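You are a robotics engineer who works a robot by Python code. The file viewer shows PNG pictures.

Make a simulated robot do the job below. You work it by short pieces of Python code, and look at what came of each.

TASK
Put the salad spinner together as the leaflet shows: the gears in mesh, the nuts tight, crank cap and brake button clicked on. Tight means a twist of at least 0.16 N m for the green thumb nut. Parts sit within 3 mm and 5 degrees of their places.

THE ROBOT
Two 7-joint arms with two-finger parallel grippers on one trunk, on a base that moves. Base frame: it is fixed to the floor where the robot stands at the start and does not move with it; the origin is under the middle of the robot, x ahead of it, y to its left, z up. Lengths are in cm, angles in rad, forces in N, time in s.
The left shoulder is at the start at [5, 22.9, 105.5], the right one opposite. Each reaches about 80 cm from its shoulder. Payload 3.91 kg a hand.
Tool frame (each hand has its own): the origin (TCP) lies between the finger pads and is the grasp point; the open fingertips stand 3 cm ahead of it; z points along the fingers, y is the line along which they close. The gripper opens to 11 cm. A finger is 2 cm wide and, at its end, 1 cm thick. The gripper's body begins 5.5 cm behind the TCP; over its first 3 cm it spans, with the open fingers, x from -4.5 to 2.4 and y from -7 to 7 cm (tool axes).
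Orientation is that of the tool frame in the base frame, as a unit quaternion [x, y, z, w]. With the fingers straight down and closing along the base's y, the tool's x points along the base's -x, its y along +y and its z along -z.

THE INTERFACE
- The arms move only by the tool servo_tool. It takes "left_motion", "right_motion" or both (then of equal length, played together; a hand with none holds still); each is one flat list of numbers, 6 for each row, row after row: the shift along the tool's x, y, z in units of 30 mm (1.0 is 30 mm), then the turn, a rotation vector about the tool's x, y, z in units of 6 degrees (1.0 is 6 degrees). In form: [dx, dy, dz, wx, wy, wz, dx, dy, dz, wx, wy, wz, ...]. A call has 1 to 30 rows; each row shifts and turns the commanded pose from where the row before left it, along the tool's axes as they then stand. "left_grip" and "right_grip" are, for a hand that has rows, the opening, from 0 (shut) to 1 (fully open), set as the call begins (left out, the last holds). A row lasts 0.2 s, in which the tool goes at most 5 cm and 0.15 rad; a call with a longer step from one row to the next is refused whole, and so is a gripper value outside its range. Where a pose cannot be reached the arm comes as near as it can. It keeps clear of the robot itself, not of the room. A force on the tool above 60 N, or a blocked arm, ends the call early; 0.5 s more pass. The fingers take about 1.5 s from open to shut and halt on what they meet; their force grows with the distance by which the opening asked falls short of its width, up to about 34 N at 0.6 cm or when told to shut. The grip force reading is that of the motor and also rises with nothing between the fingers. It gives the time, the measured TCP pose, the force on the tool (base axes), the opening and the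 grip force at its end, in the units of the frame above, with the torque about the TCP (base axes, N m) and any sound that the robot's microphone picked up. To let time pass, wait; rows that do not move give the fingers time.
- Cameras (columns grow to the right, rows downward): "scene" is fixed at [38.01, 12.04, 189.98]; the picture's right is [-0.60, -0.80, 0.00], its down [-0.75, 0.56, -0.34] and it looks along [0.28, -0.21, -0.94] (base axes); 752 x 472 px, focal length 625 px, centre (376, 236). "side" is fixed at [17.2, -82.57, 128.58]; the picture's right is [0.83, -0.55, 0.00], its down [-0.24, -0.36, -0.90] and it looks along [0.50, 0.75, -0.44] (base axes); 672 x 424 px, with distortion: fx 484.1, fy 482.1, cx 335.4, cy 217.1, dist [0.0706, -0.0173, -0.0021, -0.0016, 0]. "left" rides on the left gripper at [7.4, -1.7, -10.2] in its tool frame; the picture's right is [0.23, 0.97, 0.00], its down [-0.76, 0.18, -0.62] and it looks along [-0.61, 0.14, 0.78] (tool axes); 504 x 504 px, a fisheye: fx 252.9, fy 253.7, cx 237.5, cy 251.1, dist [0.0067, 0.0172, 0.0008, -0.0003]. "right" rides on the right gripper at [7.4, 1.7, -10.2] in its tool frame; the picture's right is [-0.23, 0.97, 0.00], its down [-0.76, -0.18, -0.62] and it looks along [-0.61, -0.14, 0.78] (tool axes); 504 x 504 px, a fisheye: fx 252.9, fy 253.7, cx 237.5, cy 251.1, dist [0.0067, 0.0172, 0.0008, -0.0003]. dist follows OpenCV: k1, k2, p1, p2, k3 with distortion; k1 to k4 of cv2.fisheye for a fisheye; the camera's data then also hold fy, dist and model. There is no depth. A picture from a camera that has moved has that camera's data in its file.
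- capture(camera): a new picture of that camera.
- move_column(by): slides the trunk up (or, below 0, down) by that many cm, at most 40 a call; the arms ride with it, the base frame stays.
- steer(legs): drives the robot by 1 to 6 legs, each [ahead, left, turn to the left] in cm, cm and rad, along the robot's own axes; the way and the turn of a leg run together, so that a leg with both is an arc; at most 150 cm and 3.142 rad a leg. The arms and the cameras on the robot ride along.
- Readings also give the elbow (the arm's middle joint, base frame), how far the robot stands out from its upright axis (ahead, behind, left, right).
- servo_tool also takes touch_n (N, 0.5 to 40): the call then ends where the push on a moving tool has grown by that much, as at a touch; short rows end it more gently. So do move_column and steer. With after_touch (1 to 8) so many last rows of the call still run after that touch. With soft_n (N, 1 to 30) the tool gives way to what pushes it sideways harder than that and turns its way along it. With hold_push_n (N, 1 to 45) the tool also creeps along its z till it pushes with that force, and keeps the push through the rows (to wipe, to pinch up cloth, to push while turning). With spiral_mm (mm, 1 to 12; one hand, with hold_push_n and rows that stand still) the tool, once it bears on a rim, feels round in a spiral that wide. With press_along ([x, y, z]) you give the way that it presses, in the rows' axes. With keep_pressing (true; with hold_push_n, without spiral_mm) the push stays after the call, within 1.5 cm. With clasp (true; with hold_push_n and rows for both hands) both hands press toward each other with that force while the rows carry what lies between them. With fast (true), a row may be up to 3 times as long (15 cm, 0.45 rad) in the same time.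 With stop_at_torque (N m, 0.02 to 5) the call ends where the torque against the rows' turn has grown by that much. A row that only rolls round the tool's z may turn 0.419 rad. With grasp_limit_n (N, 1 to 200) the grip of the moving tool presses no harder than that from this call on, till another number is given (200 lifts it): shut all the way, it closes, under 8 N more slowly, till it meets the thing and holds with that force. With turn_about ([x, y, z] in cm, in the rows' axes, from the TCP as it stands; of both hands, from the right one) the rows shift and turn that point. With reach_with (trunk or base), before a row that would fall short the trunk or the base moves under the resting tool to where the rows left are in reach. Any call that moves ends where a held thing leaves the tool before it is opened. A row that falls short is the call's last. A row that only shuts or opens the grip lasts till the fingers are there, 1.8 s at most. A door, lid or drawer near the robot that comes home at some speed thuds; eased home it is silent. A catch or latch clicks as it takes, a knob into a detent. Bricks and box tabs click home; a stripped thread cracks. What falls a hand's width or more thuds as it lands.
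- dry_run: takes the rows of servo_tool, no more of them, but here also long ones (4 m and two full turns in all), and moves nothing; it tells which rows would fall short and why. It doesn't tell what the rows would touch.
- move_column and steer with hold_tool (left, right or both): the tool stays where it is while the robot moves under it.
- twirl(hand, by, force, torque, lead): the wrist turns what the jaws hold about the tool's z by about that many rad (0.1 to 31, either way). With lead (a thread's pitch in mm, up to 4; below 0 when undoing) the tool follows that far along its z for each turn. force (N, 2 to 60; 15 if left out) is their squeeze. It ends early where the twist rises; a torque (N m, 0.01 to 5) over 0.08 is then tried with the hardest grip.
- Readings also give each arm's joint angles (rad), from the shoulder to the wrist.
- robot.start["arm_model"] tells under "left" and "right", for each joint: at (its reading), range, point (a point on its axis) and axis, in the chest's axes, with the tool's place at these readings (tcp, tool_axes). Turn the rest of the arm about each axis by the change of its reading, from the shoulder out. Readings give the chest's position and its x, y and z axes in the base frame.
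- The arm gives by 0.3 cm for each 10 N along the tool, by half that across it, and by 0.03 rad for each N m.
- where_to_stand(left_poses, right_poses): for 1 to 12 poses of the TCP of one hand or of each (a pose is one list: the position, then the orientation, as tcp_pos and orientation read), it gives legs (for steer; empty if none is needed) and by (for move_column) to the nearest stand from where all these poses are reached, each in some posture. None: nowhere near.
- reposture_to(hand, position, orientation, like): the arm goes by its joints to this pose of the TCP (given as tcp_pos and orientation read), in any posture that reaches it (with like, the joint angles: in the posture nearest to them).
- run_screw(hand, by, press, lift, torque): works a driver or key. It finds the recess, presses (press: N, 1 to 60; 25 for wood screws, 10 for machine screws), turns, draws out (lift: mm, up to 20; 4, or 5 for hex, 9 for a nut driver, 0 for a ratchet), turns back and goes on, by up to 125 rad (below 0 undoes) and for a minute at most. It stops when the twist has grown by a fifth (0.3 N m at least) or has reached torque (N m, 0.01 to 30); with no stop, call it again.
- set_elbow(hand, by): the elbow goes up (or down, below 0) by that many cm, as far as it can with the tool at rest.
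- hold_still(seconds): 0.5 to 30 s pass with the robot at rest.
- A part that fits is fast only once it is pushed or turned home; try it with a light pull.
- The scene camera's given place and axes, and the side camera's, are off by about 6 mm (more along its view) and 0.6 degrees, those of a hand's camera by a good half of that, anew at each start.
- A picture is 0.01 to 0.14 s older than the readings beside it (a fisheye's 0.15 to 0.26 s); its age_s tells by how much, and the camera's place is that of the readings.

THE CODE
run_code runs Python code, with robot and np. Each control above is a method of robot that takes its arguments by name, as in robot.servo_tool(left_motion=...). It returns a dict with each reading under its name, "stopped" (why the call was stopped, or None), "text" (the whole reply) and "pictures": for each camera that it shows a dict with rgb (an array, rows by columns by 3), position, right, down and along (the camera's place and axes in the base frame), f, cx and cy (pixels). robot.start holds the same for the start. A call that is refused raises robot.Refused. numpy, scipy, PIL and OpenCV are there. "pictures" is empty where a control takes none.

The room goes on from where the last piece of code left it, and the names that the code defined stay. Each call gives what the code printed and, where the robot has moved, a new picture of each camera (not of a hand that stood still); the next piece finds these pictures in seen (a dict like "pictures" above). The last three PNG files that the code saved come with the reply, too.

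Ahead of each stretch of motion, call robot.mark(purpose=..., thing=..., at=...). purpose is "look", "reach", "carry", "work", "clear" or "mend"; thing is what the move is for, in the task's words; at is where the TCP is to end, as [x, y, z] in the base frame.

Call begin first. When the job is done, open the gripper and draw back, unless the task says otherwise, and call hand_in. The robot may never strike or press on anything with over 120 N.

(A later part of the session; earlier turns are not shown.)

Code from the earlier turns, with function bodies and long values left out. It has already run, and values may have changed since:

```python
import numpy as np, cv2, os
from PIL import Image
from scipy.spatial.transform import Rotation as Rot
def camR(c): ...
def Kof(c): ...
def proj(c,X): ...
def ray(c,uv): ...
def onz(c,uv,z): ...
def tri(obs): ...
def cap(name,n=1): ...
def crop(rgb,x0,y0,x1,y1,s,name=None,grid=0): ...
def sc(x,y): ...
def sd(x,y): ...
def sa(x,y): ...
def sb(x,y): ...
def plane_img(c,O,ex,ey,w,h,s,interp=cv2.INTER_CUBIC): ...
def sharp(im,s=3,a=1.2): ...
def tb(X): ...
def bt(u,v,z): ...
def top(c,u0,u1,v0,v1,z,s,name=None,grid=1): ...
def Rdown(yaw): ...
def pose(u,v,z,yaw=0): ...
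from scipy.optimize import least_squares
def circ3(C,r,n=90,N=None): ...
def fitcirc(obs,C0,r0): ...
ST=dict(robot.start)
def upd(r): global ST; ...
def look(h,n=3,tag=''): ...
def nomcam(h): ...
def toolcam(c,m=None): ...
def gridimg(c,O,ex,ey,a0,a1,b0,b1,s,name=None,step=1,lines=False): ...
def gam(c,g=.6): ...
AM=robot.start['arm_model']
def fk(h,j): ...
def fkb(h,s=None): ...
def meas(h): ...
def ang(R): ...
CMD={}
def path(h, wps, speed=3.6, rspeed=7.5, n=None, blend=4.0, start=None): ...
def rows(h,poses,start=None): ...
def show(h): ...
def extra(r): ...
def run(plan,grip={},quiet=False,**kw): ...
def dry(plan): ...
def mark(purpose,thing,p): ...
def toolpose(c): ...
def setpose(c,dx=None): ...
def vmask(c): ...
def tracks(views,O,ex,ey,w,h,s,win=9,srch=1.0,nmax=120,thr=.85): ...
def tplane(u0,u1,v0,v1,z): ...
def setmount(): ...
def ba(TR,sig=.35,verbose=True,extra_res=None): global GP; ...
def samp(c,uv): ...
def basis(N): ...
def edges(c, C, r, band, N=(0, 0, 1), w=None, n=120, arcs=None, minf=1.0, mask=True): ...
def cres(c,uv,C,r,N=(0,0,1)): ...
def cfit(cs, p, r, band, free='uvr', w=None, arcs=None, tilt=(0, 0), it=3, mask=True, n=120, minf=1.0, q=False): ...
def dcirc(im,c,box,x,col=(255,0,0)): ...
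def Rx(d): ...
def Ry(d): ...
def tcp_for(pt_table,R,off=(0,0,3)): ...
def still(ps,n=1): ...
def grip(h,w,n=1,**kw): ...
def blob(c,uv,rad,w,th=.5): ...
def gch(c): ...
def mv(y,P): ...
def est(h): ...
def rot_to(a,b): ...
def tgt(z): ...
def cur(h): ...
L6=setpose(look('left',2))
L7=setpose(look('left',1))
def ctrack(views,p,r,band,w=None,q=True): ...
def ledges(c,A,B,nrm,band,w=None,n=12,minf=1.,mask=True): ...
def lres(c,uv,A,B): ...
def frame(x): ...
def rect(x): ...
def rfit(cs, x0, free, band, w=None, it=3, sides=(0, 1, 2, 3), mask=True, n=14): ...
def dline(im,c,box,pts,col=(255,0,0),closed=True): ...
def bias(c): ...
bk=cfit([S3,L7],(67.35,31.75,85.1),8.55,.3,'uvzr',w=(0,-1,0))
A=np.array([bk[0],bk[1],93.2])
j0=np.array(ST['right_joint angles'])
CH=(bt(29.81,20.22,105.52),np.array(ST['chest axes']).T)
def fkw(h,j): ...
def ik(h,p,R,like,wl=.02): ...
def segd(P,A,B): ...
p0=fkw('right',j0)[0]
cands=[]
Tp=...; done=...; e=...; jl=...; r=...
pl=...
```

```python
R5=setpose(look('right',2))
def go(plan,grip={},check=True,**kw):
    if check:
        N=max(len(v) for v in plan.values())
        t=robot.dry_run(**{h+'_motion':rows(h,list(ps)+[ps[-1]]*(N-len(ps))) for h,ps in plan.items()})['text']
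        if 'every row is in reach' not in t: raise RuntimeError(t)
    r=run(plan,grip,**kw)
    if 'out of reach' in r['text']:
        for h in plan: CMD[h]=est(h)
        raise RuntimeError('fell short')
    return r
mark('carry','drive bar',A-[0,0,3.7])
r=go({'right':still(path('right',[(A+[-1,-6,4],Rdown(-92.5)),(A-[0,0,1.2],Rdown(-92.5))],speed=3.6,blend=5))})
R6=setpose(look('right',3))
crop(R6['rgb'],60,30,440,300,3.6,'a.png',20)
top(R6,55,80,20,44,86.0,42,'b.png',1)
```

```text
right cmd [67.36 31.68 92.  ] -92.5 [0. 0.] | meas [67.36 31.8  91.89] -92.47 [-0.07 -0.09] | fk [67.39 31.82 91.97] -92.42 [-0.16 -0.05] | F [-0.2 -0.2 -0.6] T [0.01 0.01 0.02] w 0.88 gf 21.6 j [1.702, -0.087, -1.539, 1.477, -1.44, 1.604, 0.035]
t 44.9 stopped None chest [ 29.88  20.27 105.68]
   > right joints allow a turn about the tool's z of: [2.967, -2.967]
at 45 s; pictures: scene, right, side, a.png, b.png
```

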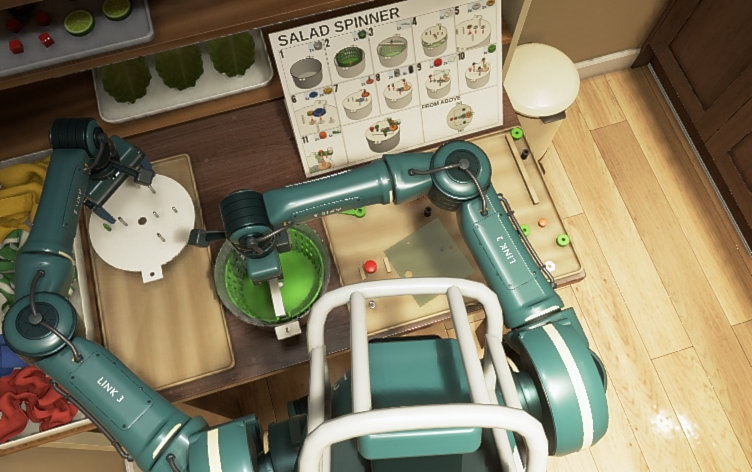

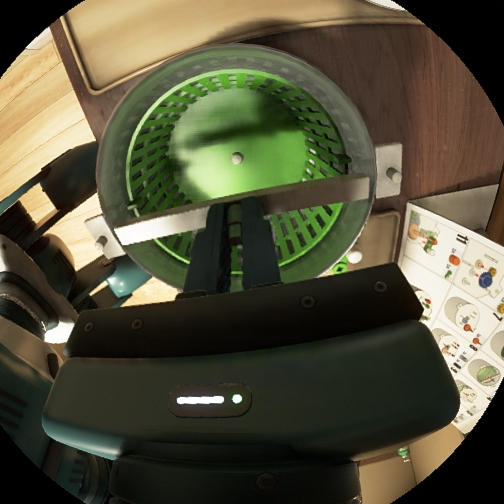

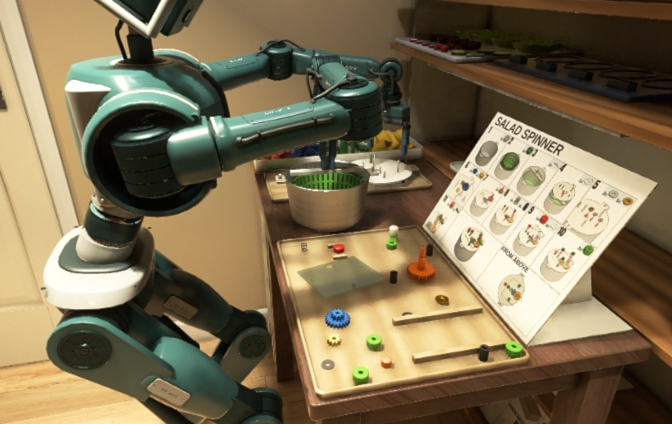

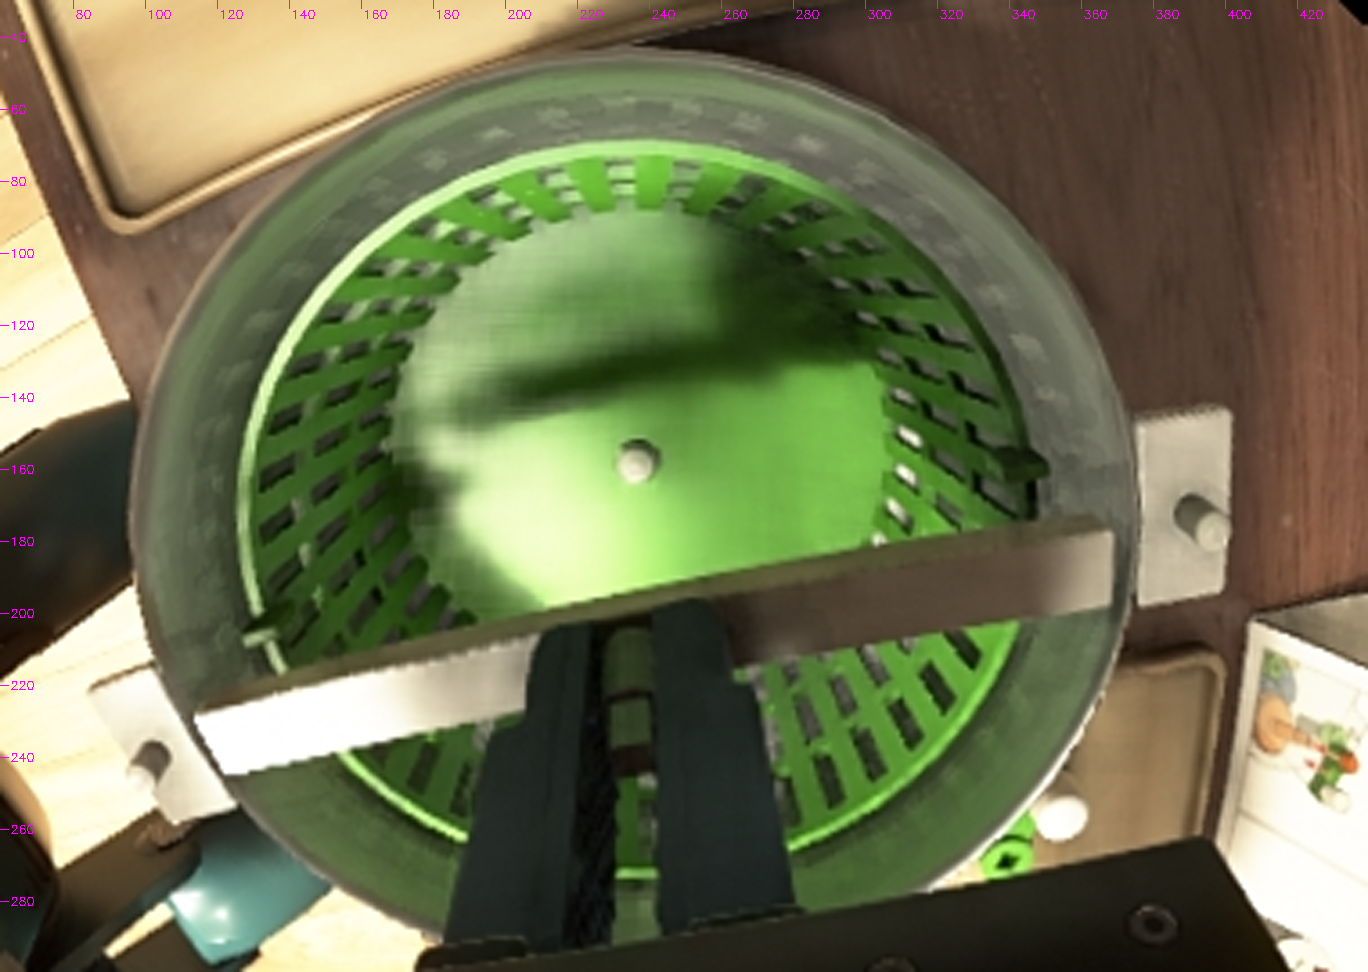

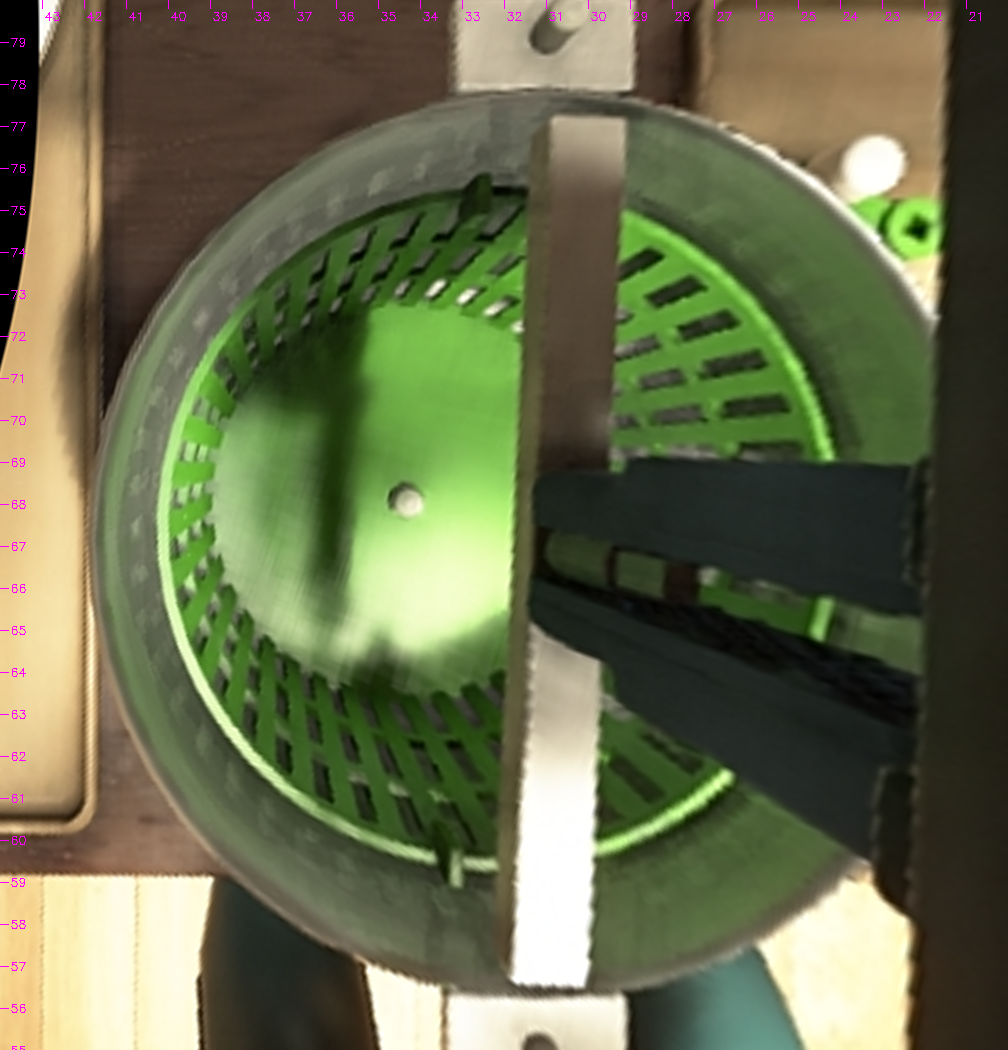

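```python
b6=rfit([R6],[67.36,31.85,88.7,-2.6,0,0,17.2,1.45],'uvzyw',.2)
bk6=cfit([R6],(67.36,31.8,85.3),8.55,.3,'uvz',w=(0,-1,0),arcs=[(20,165),(200,235),(305,335)])
bw6=cfit([R6],(67.36,31.8,87.5),9.9,.3,'uvz')
print('bar in tool',R6['R'].inv().apply(bt(*b6[:3])-R6['P']))
ims=[]
for c in(R6,L7):
    ims.append(np.vstack([top(gam(c),73.5,77.5,29.5,34.5,bk6[2] if c is R6 else bk[2],120,None,.5),top(gam(c),57.5,61.5,29.5,34.5,bk6[2] if c is R6 else bk[2],120,None,.5)]))
Image.fromarray(np.hstack(ims)).save('a.png')
im=crop(R6['rgb'],80,30,420,300,4,None,20); dline(im,R6,(80,30,4),rect(b6)[0]); dcirc(im,R6,(80,30,4),bk6); dcirc(im,R6,(80,30,4),bw6); Image.fromarray(im).save('b.png')
```

```text
rect [67.334 31.936 88.775] yaw -2.63 tilt [0. 0.] size [17.2   1.47] med 0.11 [10, 14, 9, 14]
circle [67.322 31.754 85.194] r 8.55 tilt [0. 0.] n [61] med 0.08
circle [67.192 31.797 87.295] r 9.9 tilt [0. 0.] n [88] med 0.47
bar in tool [ 0.09628636 -0.03333084  3.13430144]
at 45 s; pictures: a.png, b.png
```

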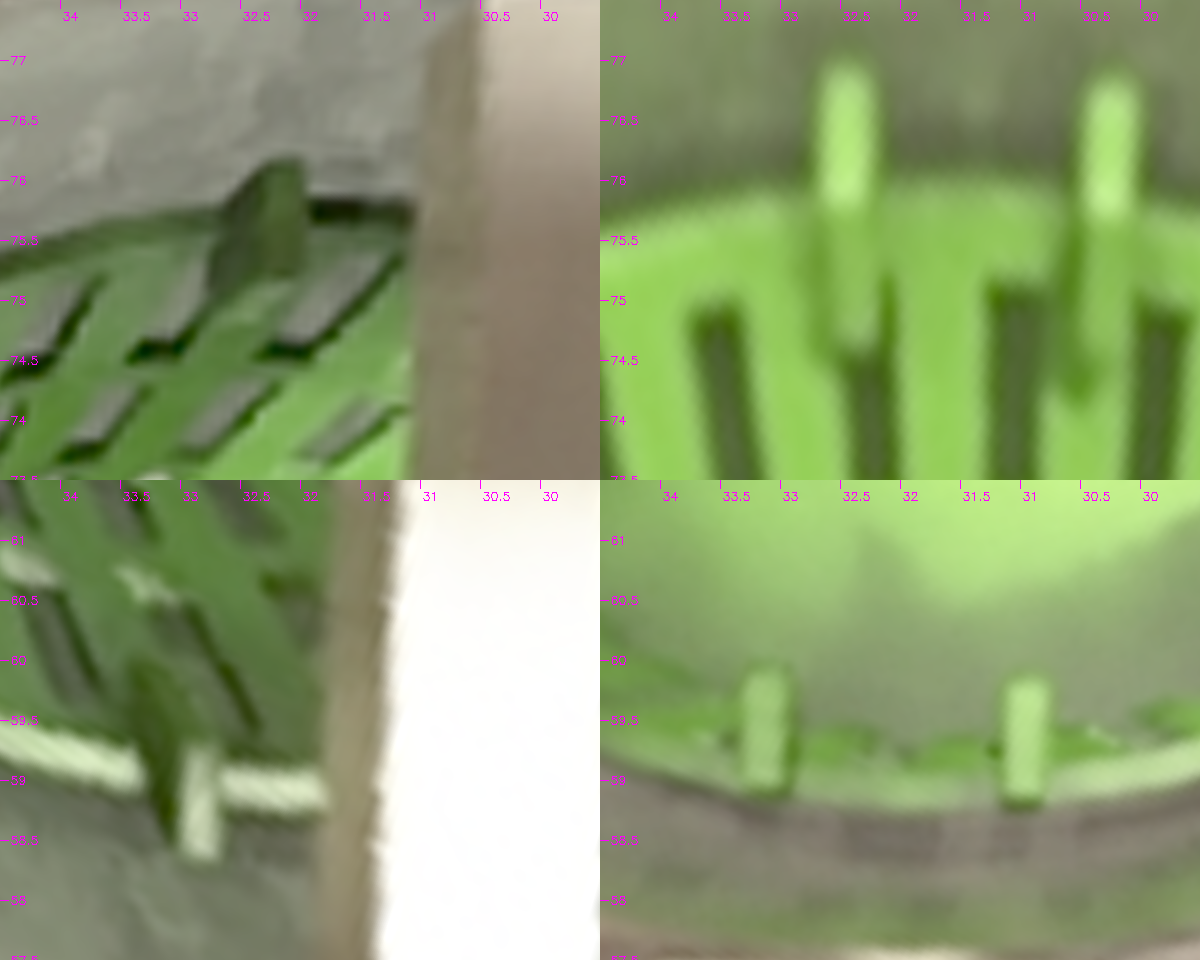

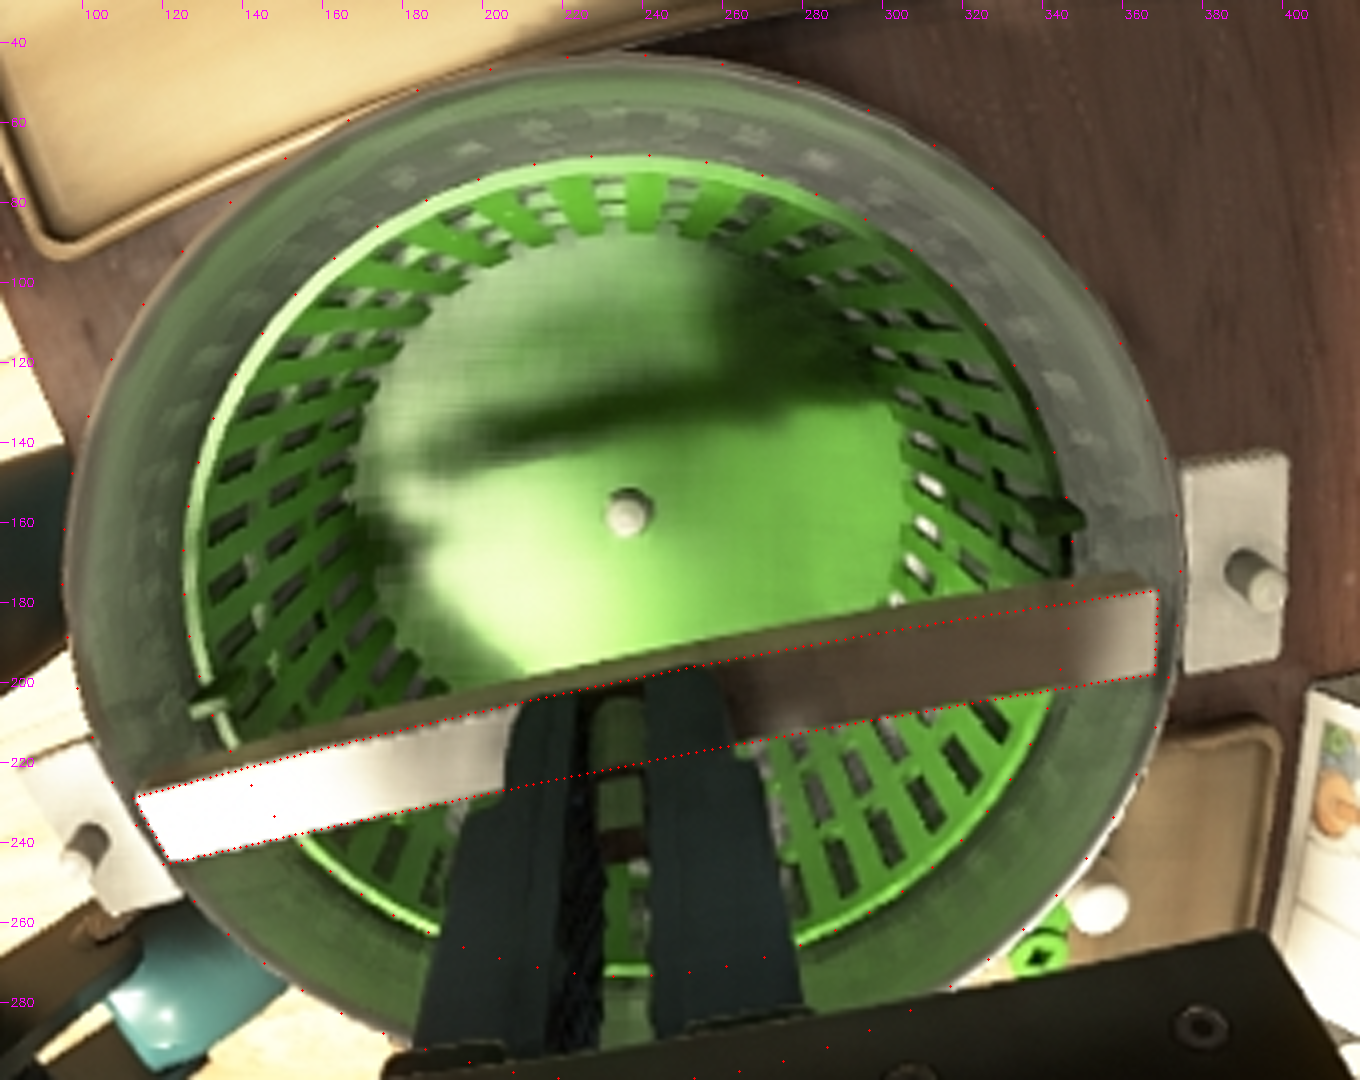

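```python
def rel(h,d,yaw=0): 
    return cur(h)+np.array(d,float), Rot.from_euler('z',yaw,degrees=True)*CMD[h][1]
def down(h,dz,d=(0,0),yaw=0,speed=.35,touch=2.5,first=.6,**kw):
    p,R=rel(h,[d[0],d[1],0],yaw); wp=[(p-[0,0,dz],R)]
    if np.hypot(*d)>.005 or abs(yaw)>.01: wp=[(p-[0,0,first],R)]+wp
    pl=path(h,wp,speed=speed,rspeed=2.5,blend=.3); r=run({h:pl},touch_n=touch,quiet=True,**kw)
    if r['stopped']:
        # the command now lies on the row's line; keep its sideways place, take the height from the readings
        e=tb(est(h)[0]); CMD[h]=(bt(p[0],p[1],e[2]+ZB[h]),R)
    show(h); print('t',r['time']); extra(r); return r
ZB={'left':.08,'right':.03}
r=down('right',3.6,(-.01,-.2),.2,speed=.45,touch=2.5,first=1.0)
R7=setpose(look('right',2))
crop(R7['rgb'],80,100,420,290,4,'a.png',20)
```

```text
right cmd [67.35 31.48 89.35] -92.3 [0. 0.] | meas [67.36 31.51 89.38] -92.47 [-0.07 -0.09] | fk [67.4  31.57 89.27] -92.43 [-0.06 -0.16] | F [-0.5 -0.5  0.5] T [ 0.   -0.04  0.  ] w 0.88 gf 21.4 j [1.66, -0.079, -1.58, 1.497, -1.48, 1.564, 0.042]
t 47.3
   > right joints allow a turn about the tool's z of: [2.967, -2.967]
   > stopped in row 10 (right hand): the force on the tool changed by as much as was asked; the commanded pose now lies on the row's line, as far along as the tool got
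at 47 s; pictures: scene, right, side, a.png
```

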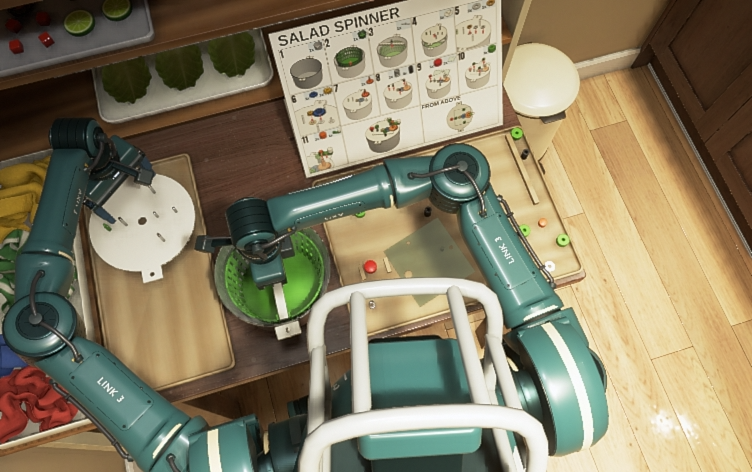

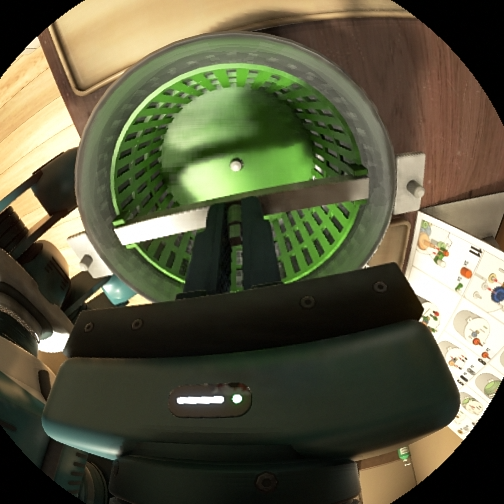

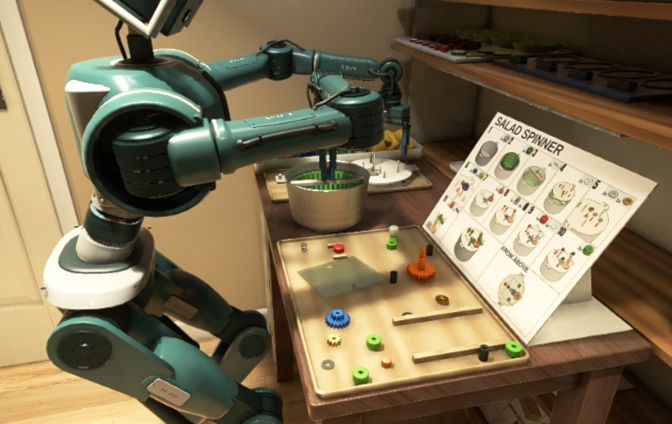

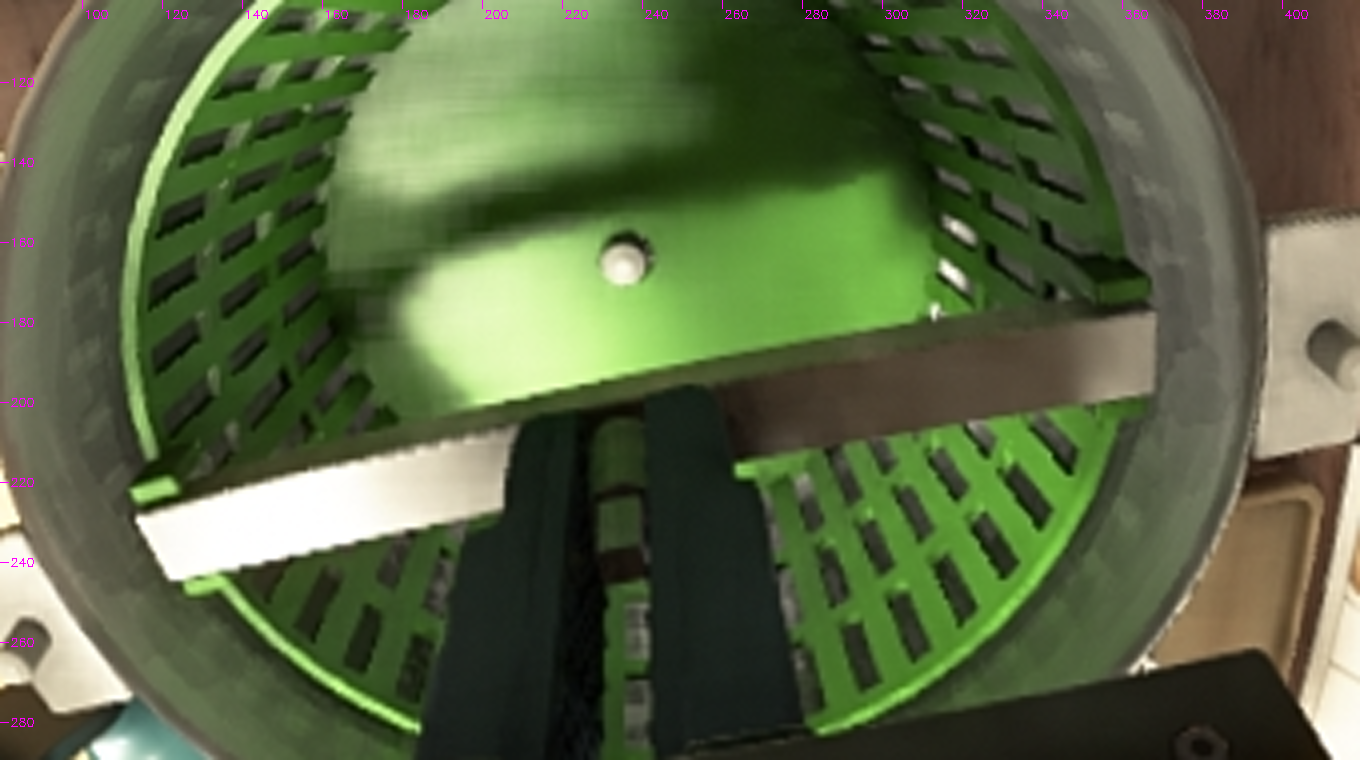

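```python
b7=rfit([R7],[67.36,31.7,86.2,-2.5,0,0,17.2,1.47],'uvzy',.2)
bk7=cfit([R7],(67.36,31.75,85.3),8.55,.3,'uvz',w=(0,-1,0),arcs=[(20,165),(200,235),(305,335)])
bw7=cfit([R7],(67.3,31.8,87.5),9.85,.3,'uvz')
assert np.linalg.norm(b7[:2]-bk7[:2])<.15
p=cur('right'); mark('clear','drive bar',p+[0,0,6])
r=grip('right',2.0,quiet=True)
WB=np.array([72.2,-9.6])
mark('reach','washer',(WB[0],WB[1],79.8))
r=go({'right':still(path('right',[(p+[0,0,8],CMD['right'][1]),((70,12,96),None),((WB[0],WB[1]+1,90),None),((WB[0],WB[1],83),Rdown(-90))],speed=3.8,blend=5))},{'right':3.0})
R8=setpose(look('right',3)); S4=setpose(look('scene',5)); D4=setpose(look('side',4)); L9=setpose(look('left',3))
top(S4,53,82,17,46,86.2,30,'a.png',2); top(R8,64,84,-16,2,76.6,50,'b.png',1)
```

```text
rect [67.299 31.64  86.143] yaw -2.67 tilt [0. 0.] size [17.2   1.47] med 0.11 [10, 14, 9, 14]
circle [67.336 31.684 85.219] r 8.55 tilt [0. 0.] n [61] med 0.09
circle [67.297 31.76  87.521] r 9.85 tilt [0. 0.] n [78] med 0.24
right cmd [72.2 -9.6 83. ] -90.0 [0. 0.] | meas [72.15 -9.51 82.84] -89.84 [-0.19  0.13] | fk [72.2  -9.6  82.92] -89.82 [-0.18  0.12] | F [-0.8 -0.3 -0.2] T [-0.04 -0.01  0.03] w 2.98 gf 0.0 j [1.466, 1.114, -1.559, 1.92, -1.639, 1.51, -0.771]
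t 51.9 stopped None chest [ 29.88  20.15 105.52]
   > right joints allow a turn about the tool's z of: [3.665, -2.094]
at 52 s; pictures: scene, right, side, a.png, b.png
```

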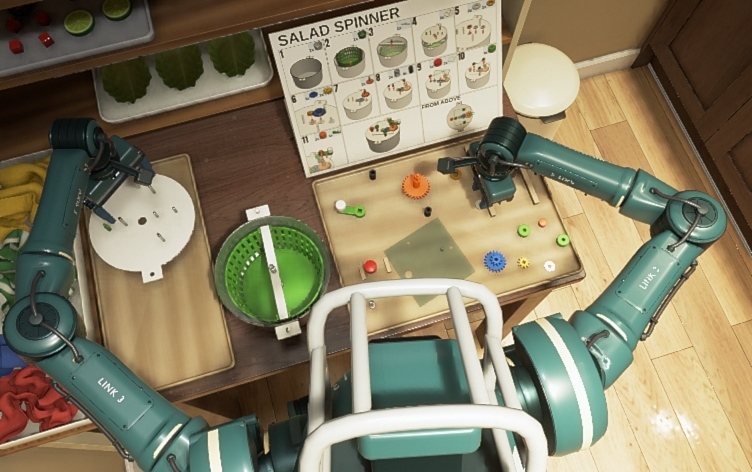

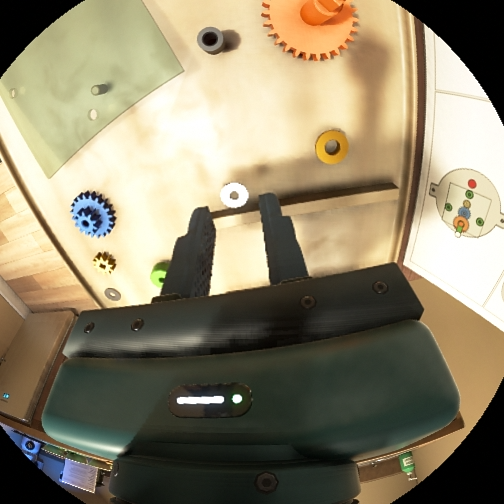

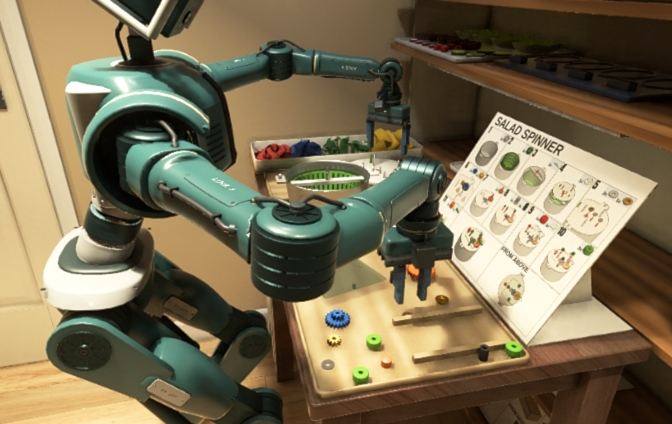

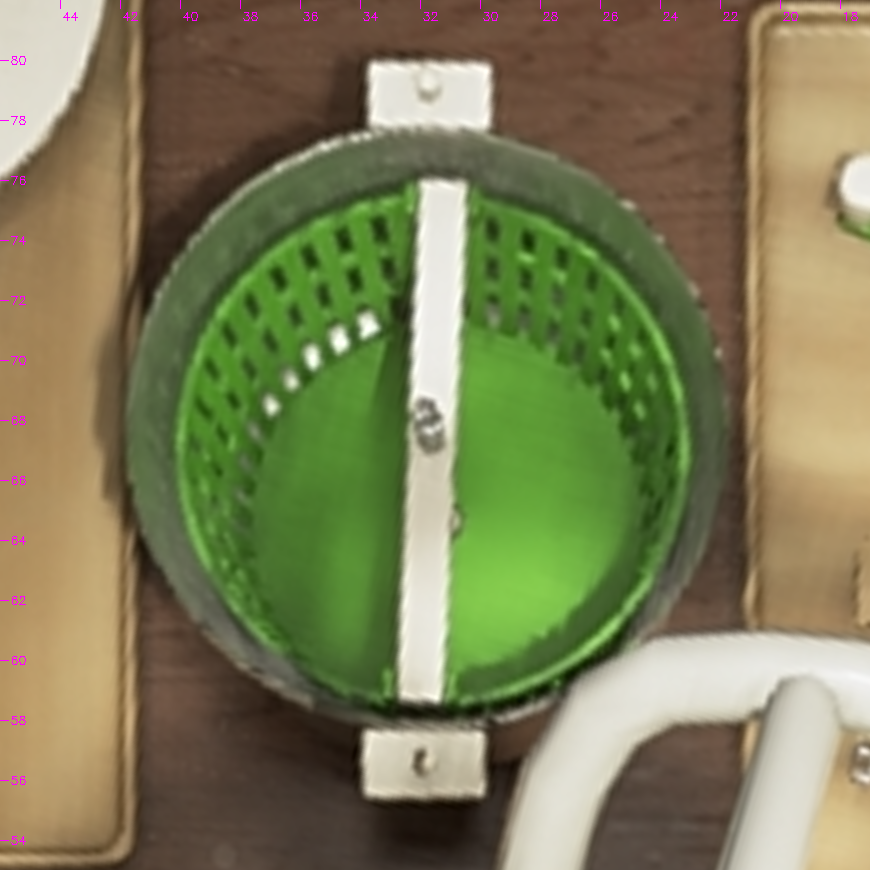

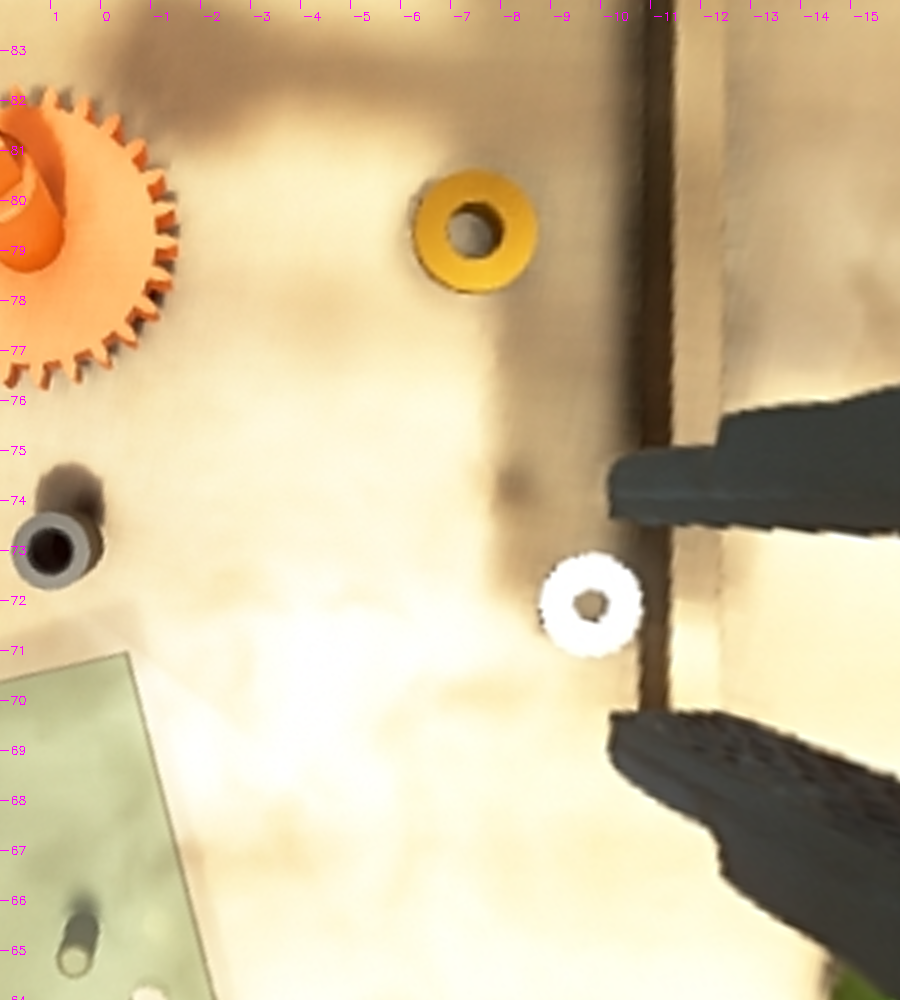

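```python
show('left')
l9=cfit([L9],(87.15,53.8,78.6),10.0,.4,'uvr',w=(0,0,-1))
c9=cfit([L9],(87.15,53.8,78.6),.78,.3,'uvr',w=(0,0,1))
n9=cfit([L9],(76.1,53.9,78.6),.44,.25,'uvr',w=(0,0,1))
f9=cfit([L9],(98.1,53.7,78.6),.44,.25,'uvr',w=(0,0,1))
top(L9,80,95,45,62,78.6,70,'a.png',1)
for c in (R6,R7,L7):
    print(c['hand'])
ims=[]
for c in (R6,L7,L6):
    ims.append(np.vstack([top(gam(c),76.5,80.5,29,34.5,87.5,80,None,.5),top(gam(c),54.3,58.3,29,34.5,87.5,80,None,.5)]))
Image.fromarray(np.hstack(ims)).save('b.png')
```

```text
left cmd [89.65 53.57 87.7 ] 39.2 [-0. -0.] | meas [89.55 53.33 87.57] 39.28 [ 0.13 -0.46] | fk [89.61 53.37 87.62] 39.21 [ 0.13 -0.21] | F [0.7 0.  0.3] T [-0.02  0.    0.  ] w 9.96 gf 0.1 j [1.731, 0.663, -1.868, 0.99, -1.353, 1.473, -2.155]
circle [87.13  53.863 78.6  ] r 10.067 tilt [0. 0.] n [91] med 0.09
circle [87.103 53.78  78.6  ] r 0.817 tilt [0. 0.] n [120] med 0.13
circle [75.973 53.921 78.6  ] r 0.455 tilt [0. 0.] n [120] med 0.04
circle [98.193 53.672 78.6  ] r 0.392 tilt [0. 0.] n [120] med 0.14
right
right
left
at 52 s; pictures: a.png, b.png
```

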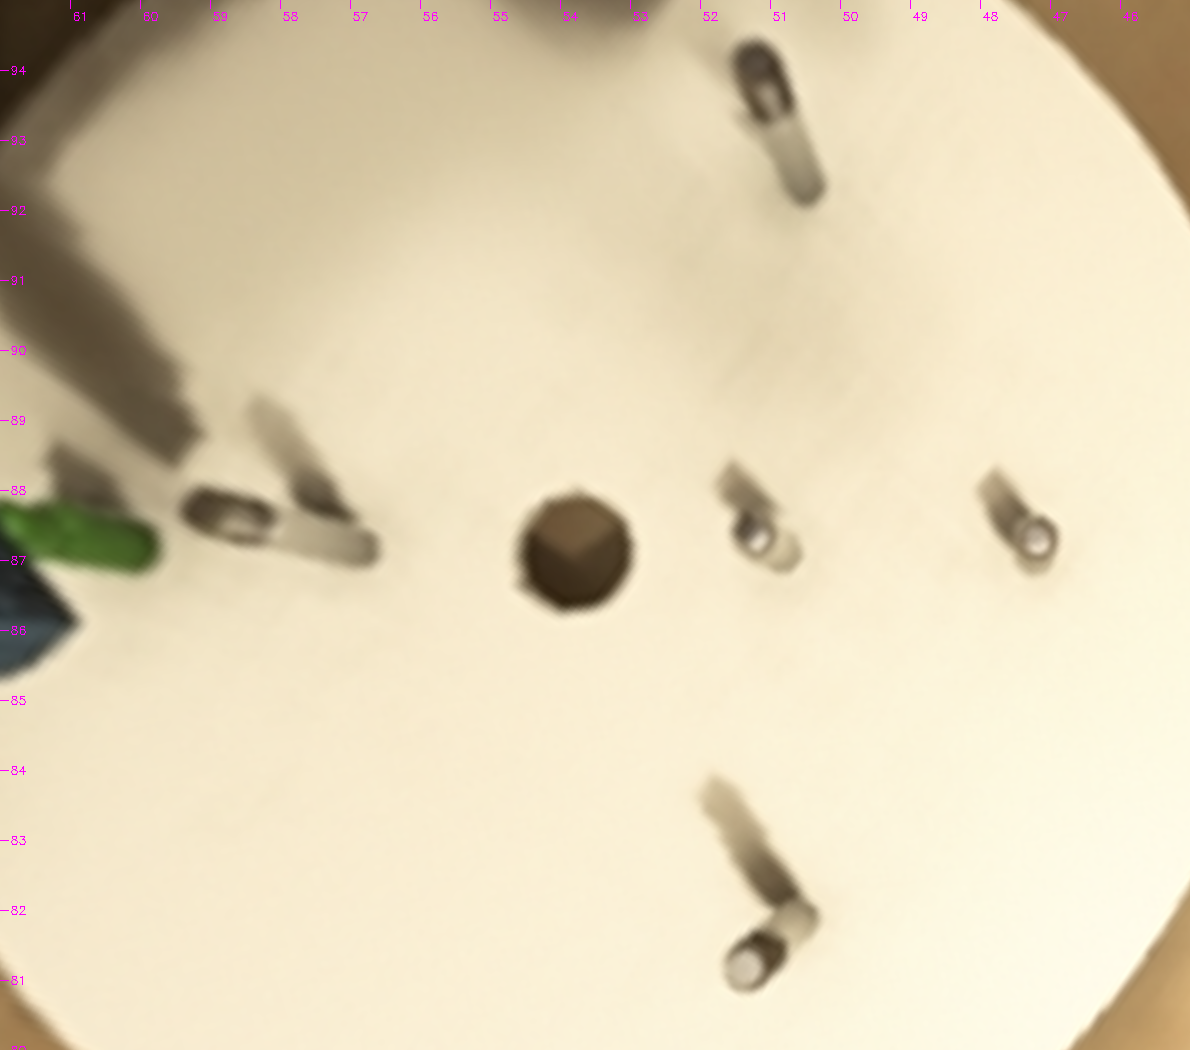

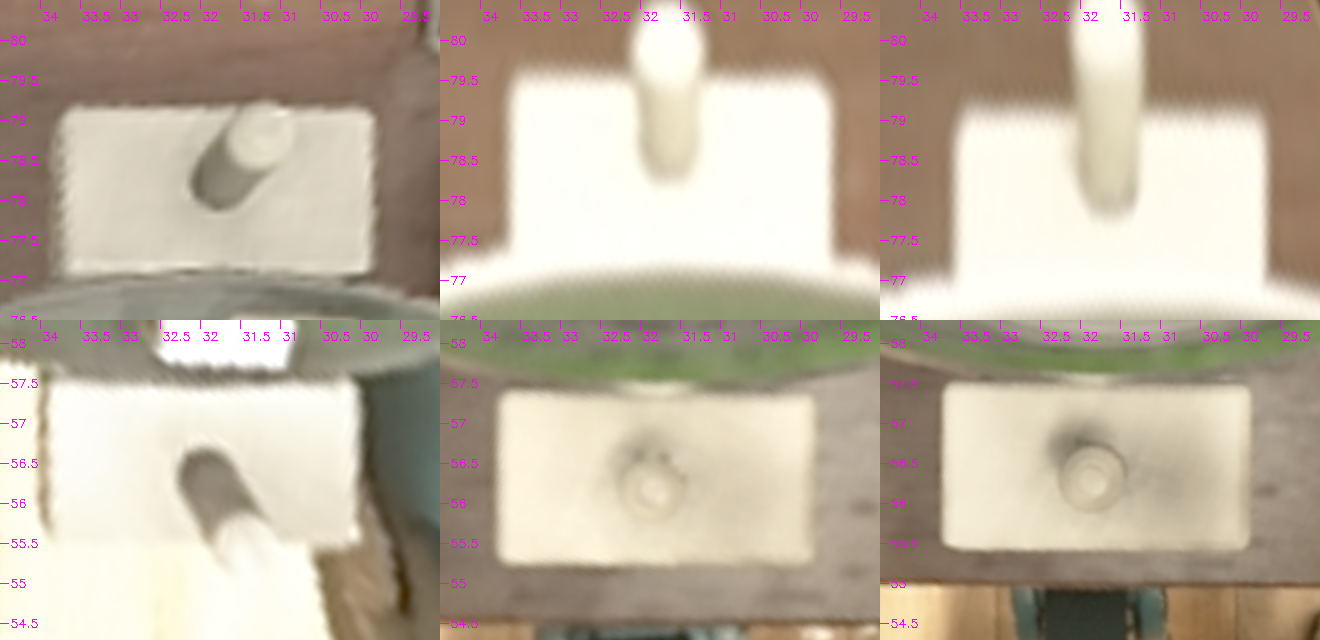

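```python
bl=bias(L9); print(bl)
G=np.array([89.76,53.68,83.3])-bl*[1,1,0]
mark('reach','lid',G)
r=go({'left':path('left',[(G+[0,0,2.5],Rdown(39.1)),(G,Rdown(39.1))],speed=1.4,blend=1.5)},check=False)
L10=setpose(look('left',2)); c10=cfit([L10],c9[:3],.8,.35,'uv',w=(0,0,1)); assert np.linalg.norm(c10[:2]-c9[:2])<.3
r=grip('left',0)
L11=setpose(look('left',2))
crop(L11['rgb'],90,20,490,310,3.2,'a.png',20)
```

```text
[-0.04471453 -0.21968623 -0.1547998 ]
left cmd [89.8 53.9 83.3] 39.1 [0. 0.] | meas [89.75 53.76 83.19] 39.4 [ 0.11 -0.2 ] | fk [89.78 53.7  83.24] 39.3 [ 0.17 -0.27] | F [-0.2 -0.5  0.3] T [0.02 0.01 0.  ] w 9.96 gf 0.1 j [1.649, 0.656, -1.871, 0.965, -1.37, 1.396, -2.169]
t 53.3 stopped None chest [ 29.86  20.16 105.52]
   > left joints allow a turn about the tool's z of: [0.698, -5.236]
circle [87.112 53.782 78.6  ] r 0.8 tilt [0. 0.] n [120] med 0.35
left cmd [89.8 53.9 83.3] 39.1 [0. 0.] | meas [89.66 53.69 83.1 ] 39.4 [ 0.11 -0.2 ] | fk [89.83 53.66 83.24] 39.35 [ 0.19 -0.25] | F [-0.  -0.5  0.4] T [ 0.02 -0.1   0.  ] w 8.72 gf 34.6 j [1.649, 0.654, -1.871, 0.963, -1.37, 1.396, -2.168]
t 54.6 stopped None chest [ 29.87  20.16 105.52]
   > left_mean force: [0.21, -0.07, 0.1]
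   > right_mean force: [-0.03, 0.04, 0.02]
   > left joints allow a turn about the tool's z of: [0.698, -5.236]
at 55 s; pictures: scene, left, side, a.png
```

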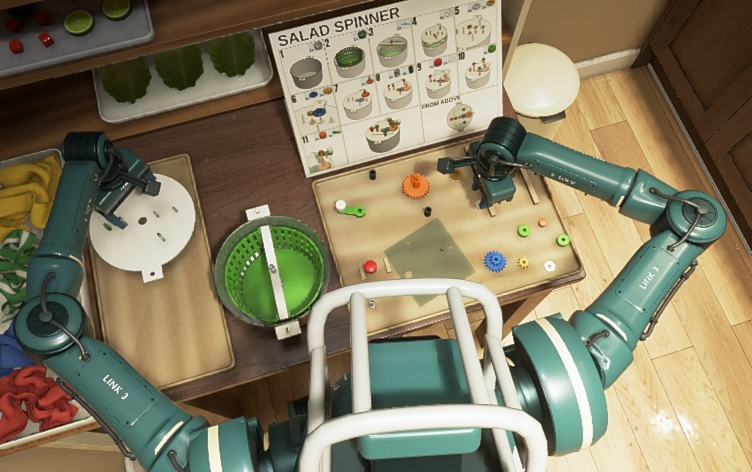

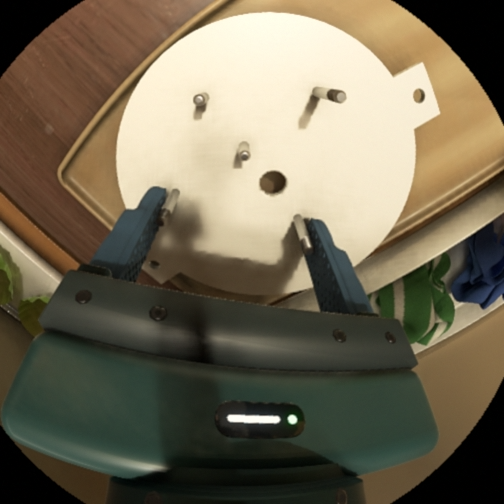

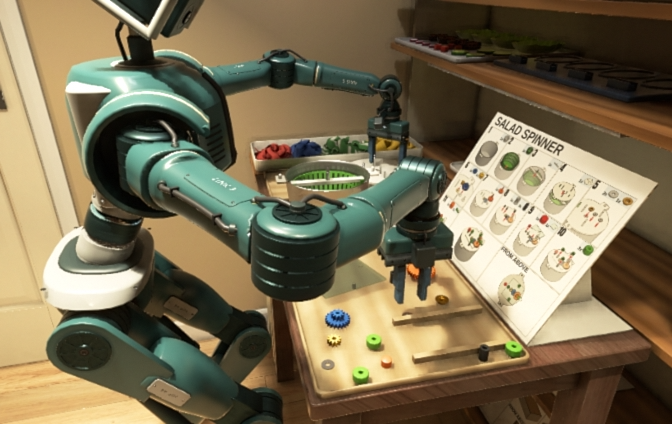

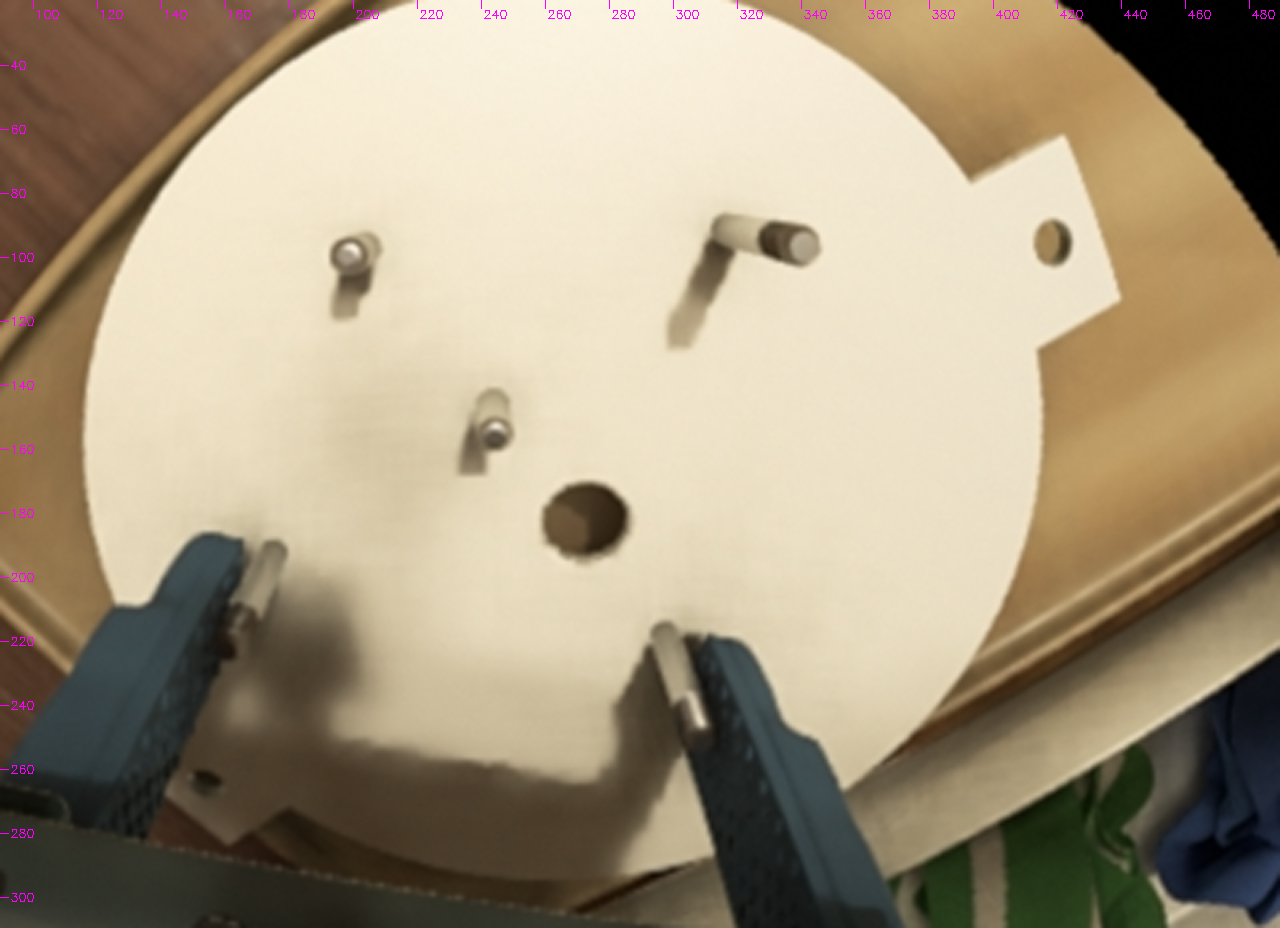

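```python
G=cur('left'); sh=np.array([67.30-87.11,31.8-53.79,0])
A=G+sh+[0,0,92.3-78.7]
mark('carry','lid',A-[0,0,4.4])
r=go({'left':still(path('left',[(G+[0,0,9],None),(G+[-5,-5,15.5],None),(A+[2,2,2.2],None),(A,Rdown(39.25))],speed=3.0,blend=4.5))})
L12=setpose(look('left',3)); S5=setpose(look('scene',3)); D5=setpose(look('side',4))
a=crop(L12['rgb'],90,0,490,310,3.2,'a.png',20); crop(D5['rgb'],265,125,395,215,9,'b.png',20)
```

```text
left cmd [69.99 31.91 96.9 ] 39.25 [0. 0.] | meas [69.97 31.66 96.92] 39.28 [ 0.33 -0.34] | fk [69.9  31.73 96.7 ] 39.26 [ 0.12 -0.29] | F [-0.5  0.1 -0.8] T [ 0.01 -0.04  0.01] w 8.72 gf 33.6 j [2.005, 0.637, -1.752, 1.929, -1.218, 1.524, -1.199]
t 58.9 stopped None chest [ 29.82  20.17 105.6 ]
   > left joints allow a turn about the tool's z of: [1.745, -4.538]
at 59 s; pictures: scene, left, side, a.png, b.png
```

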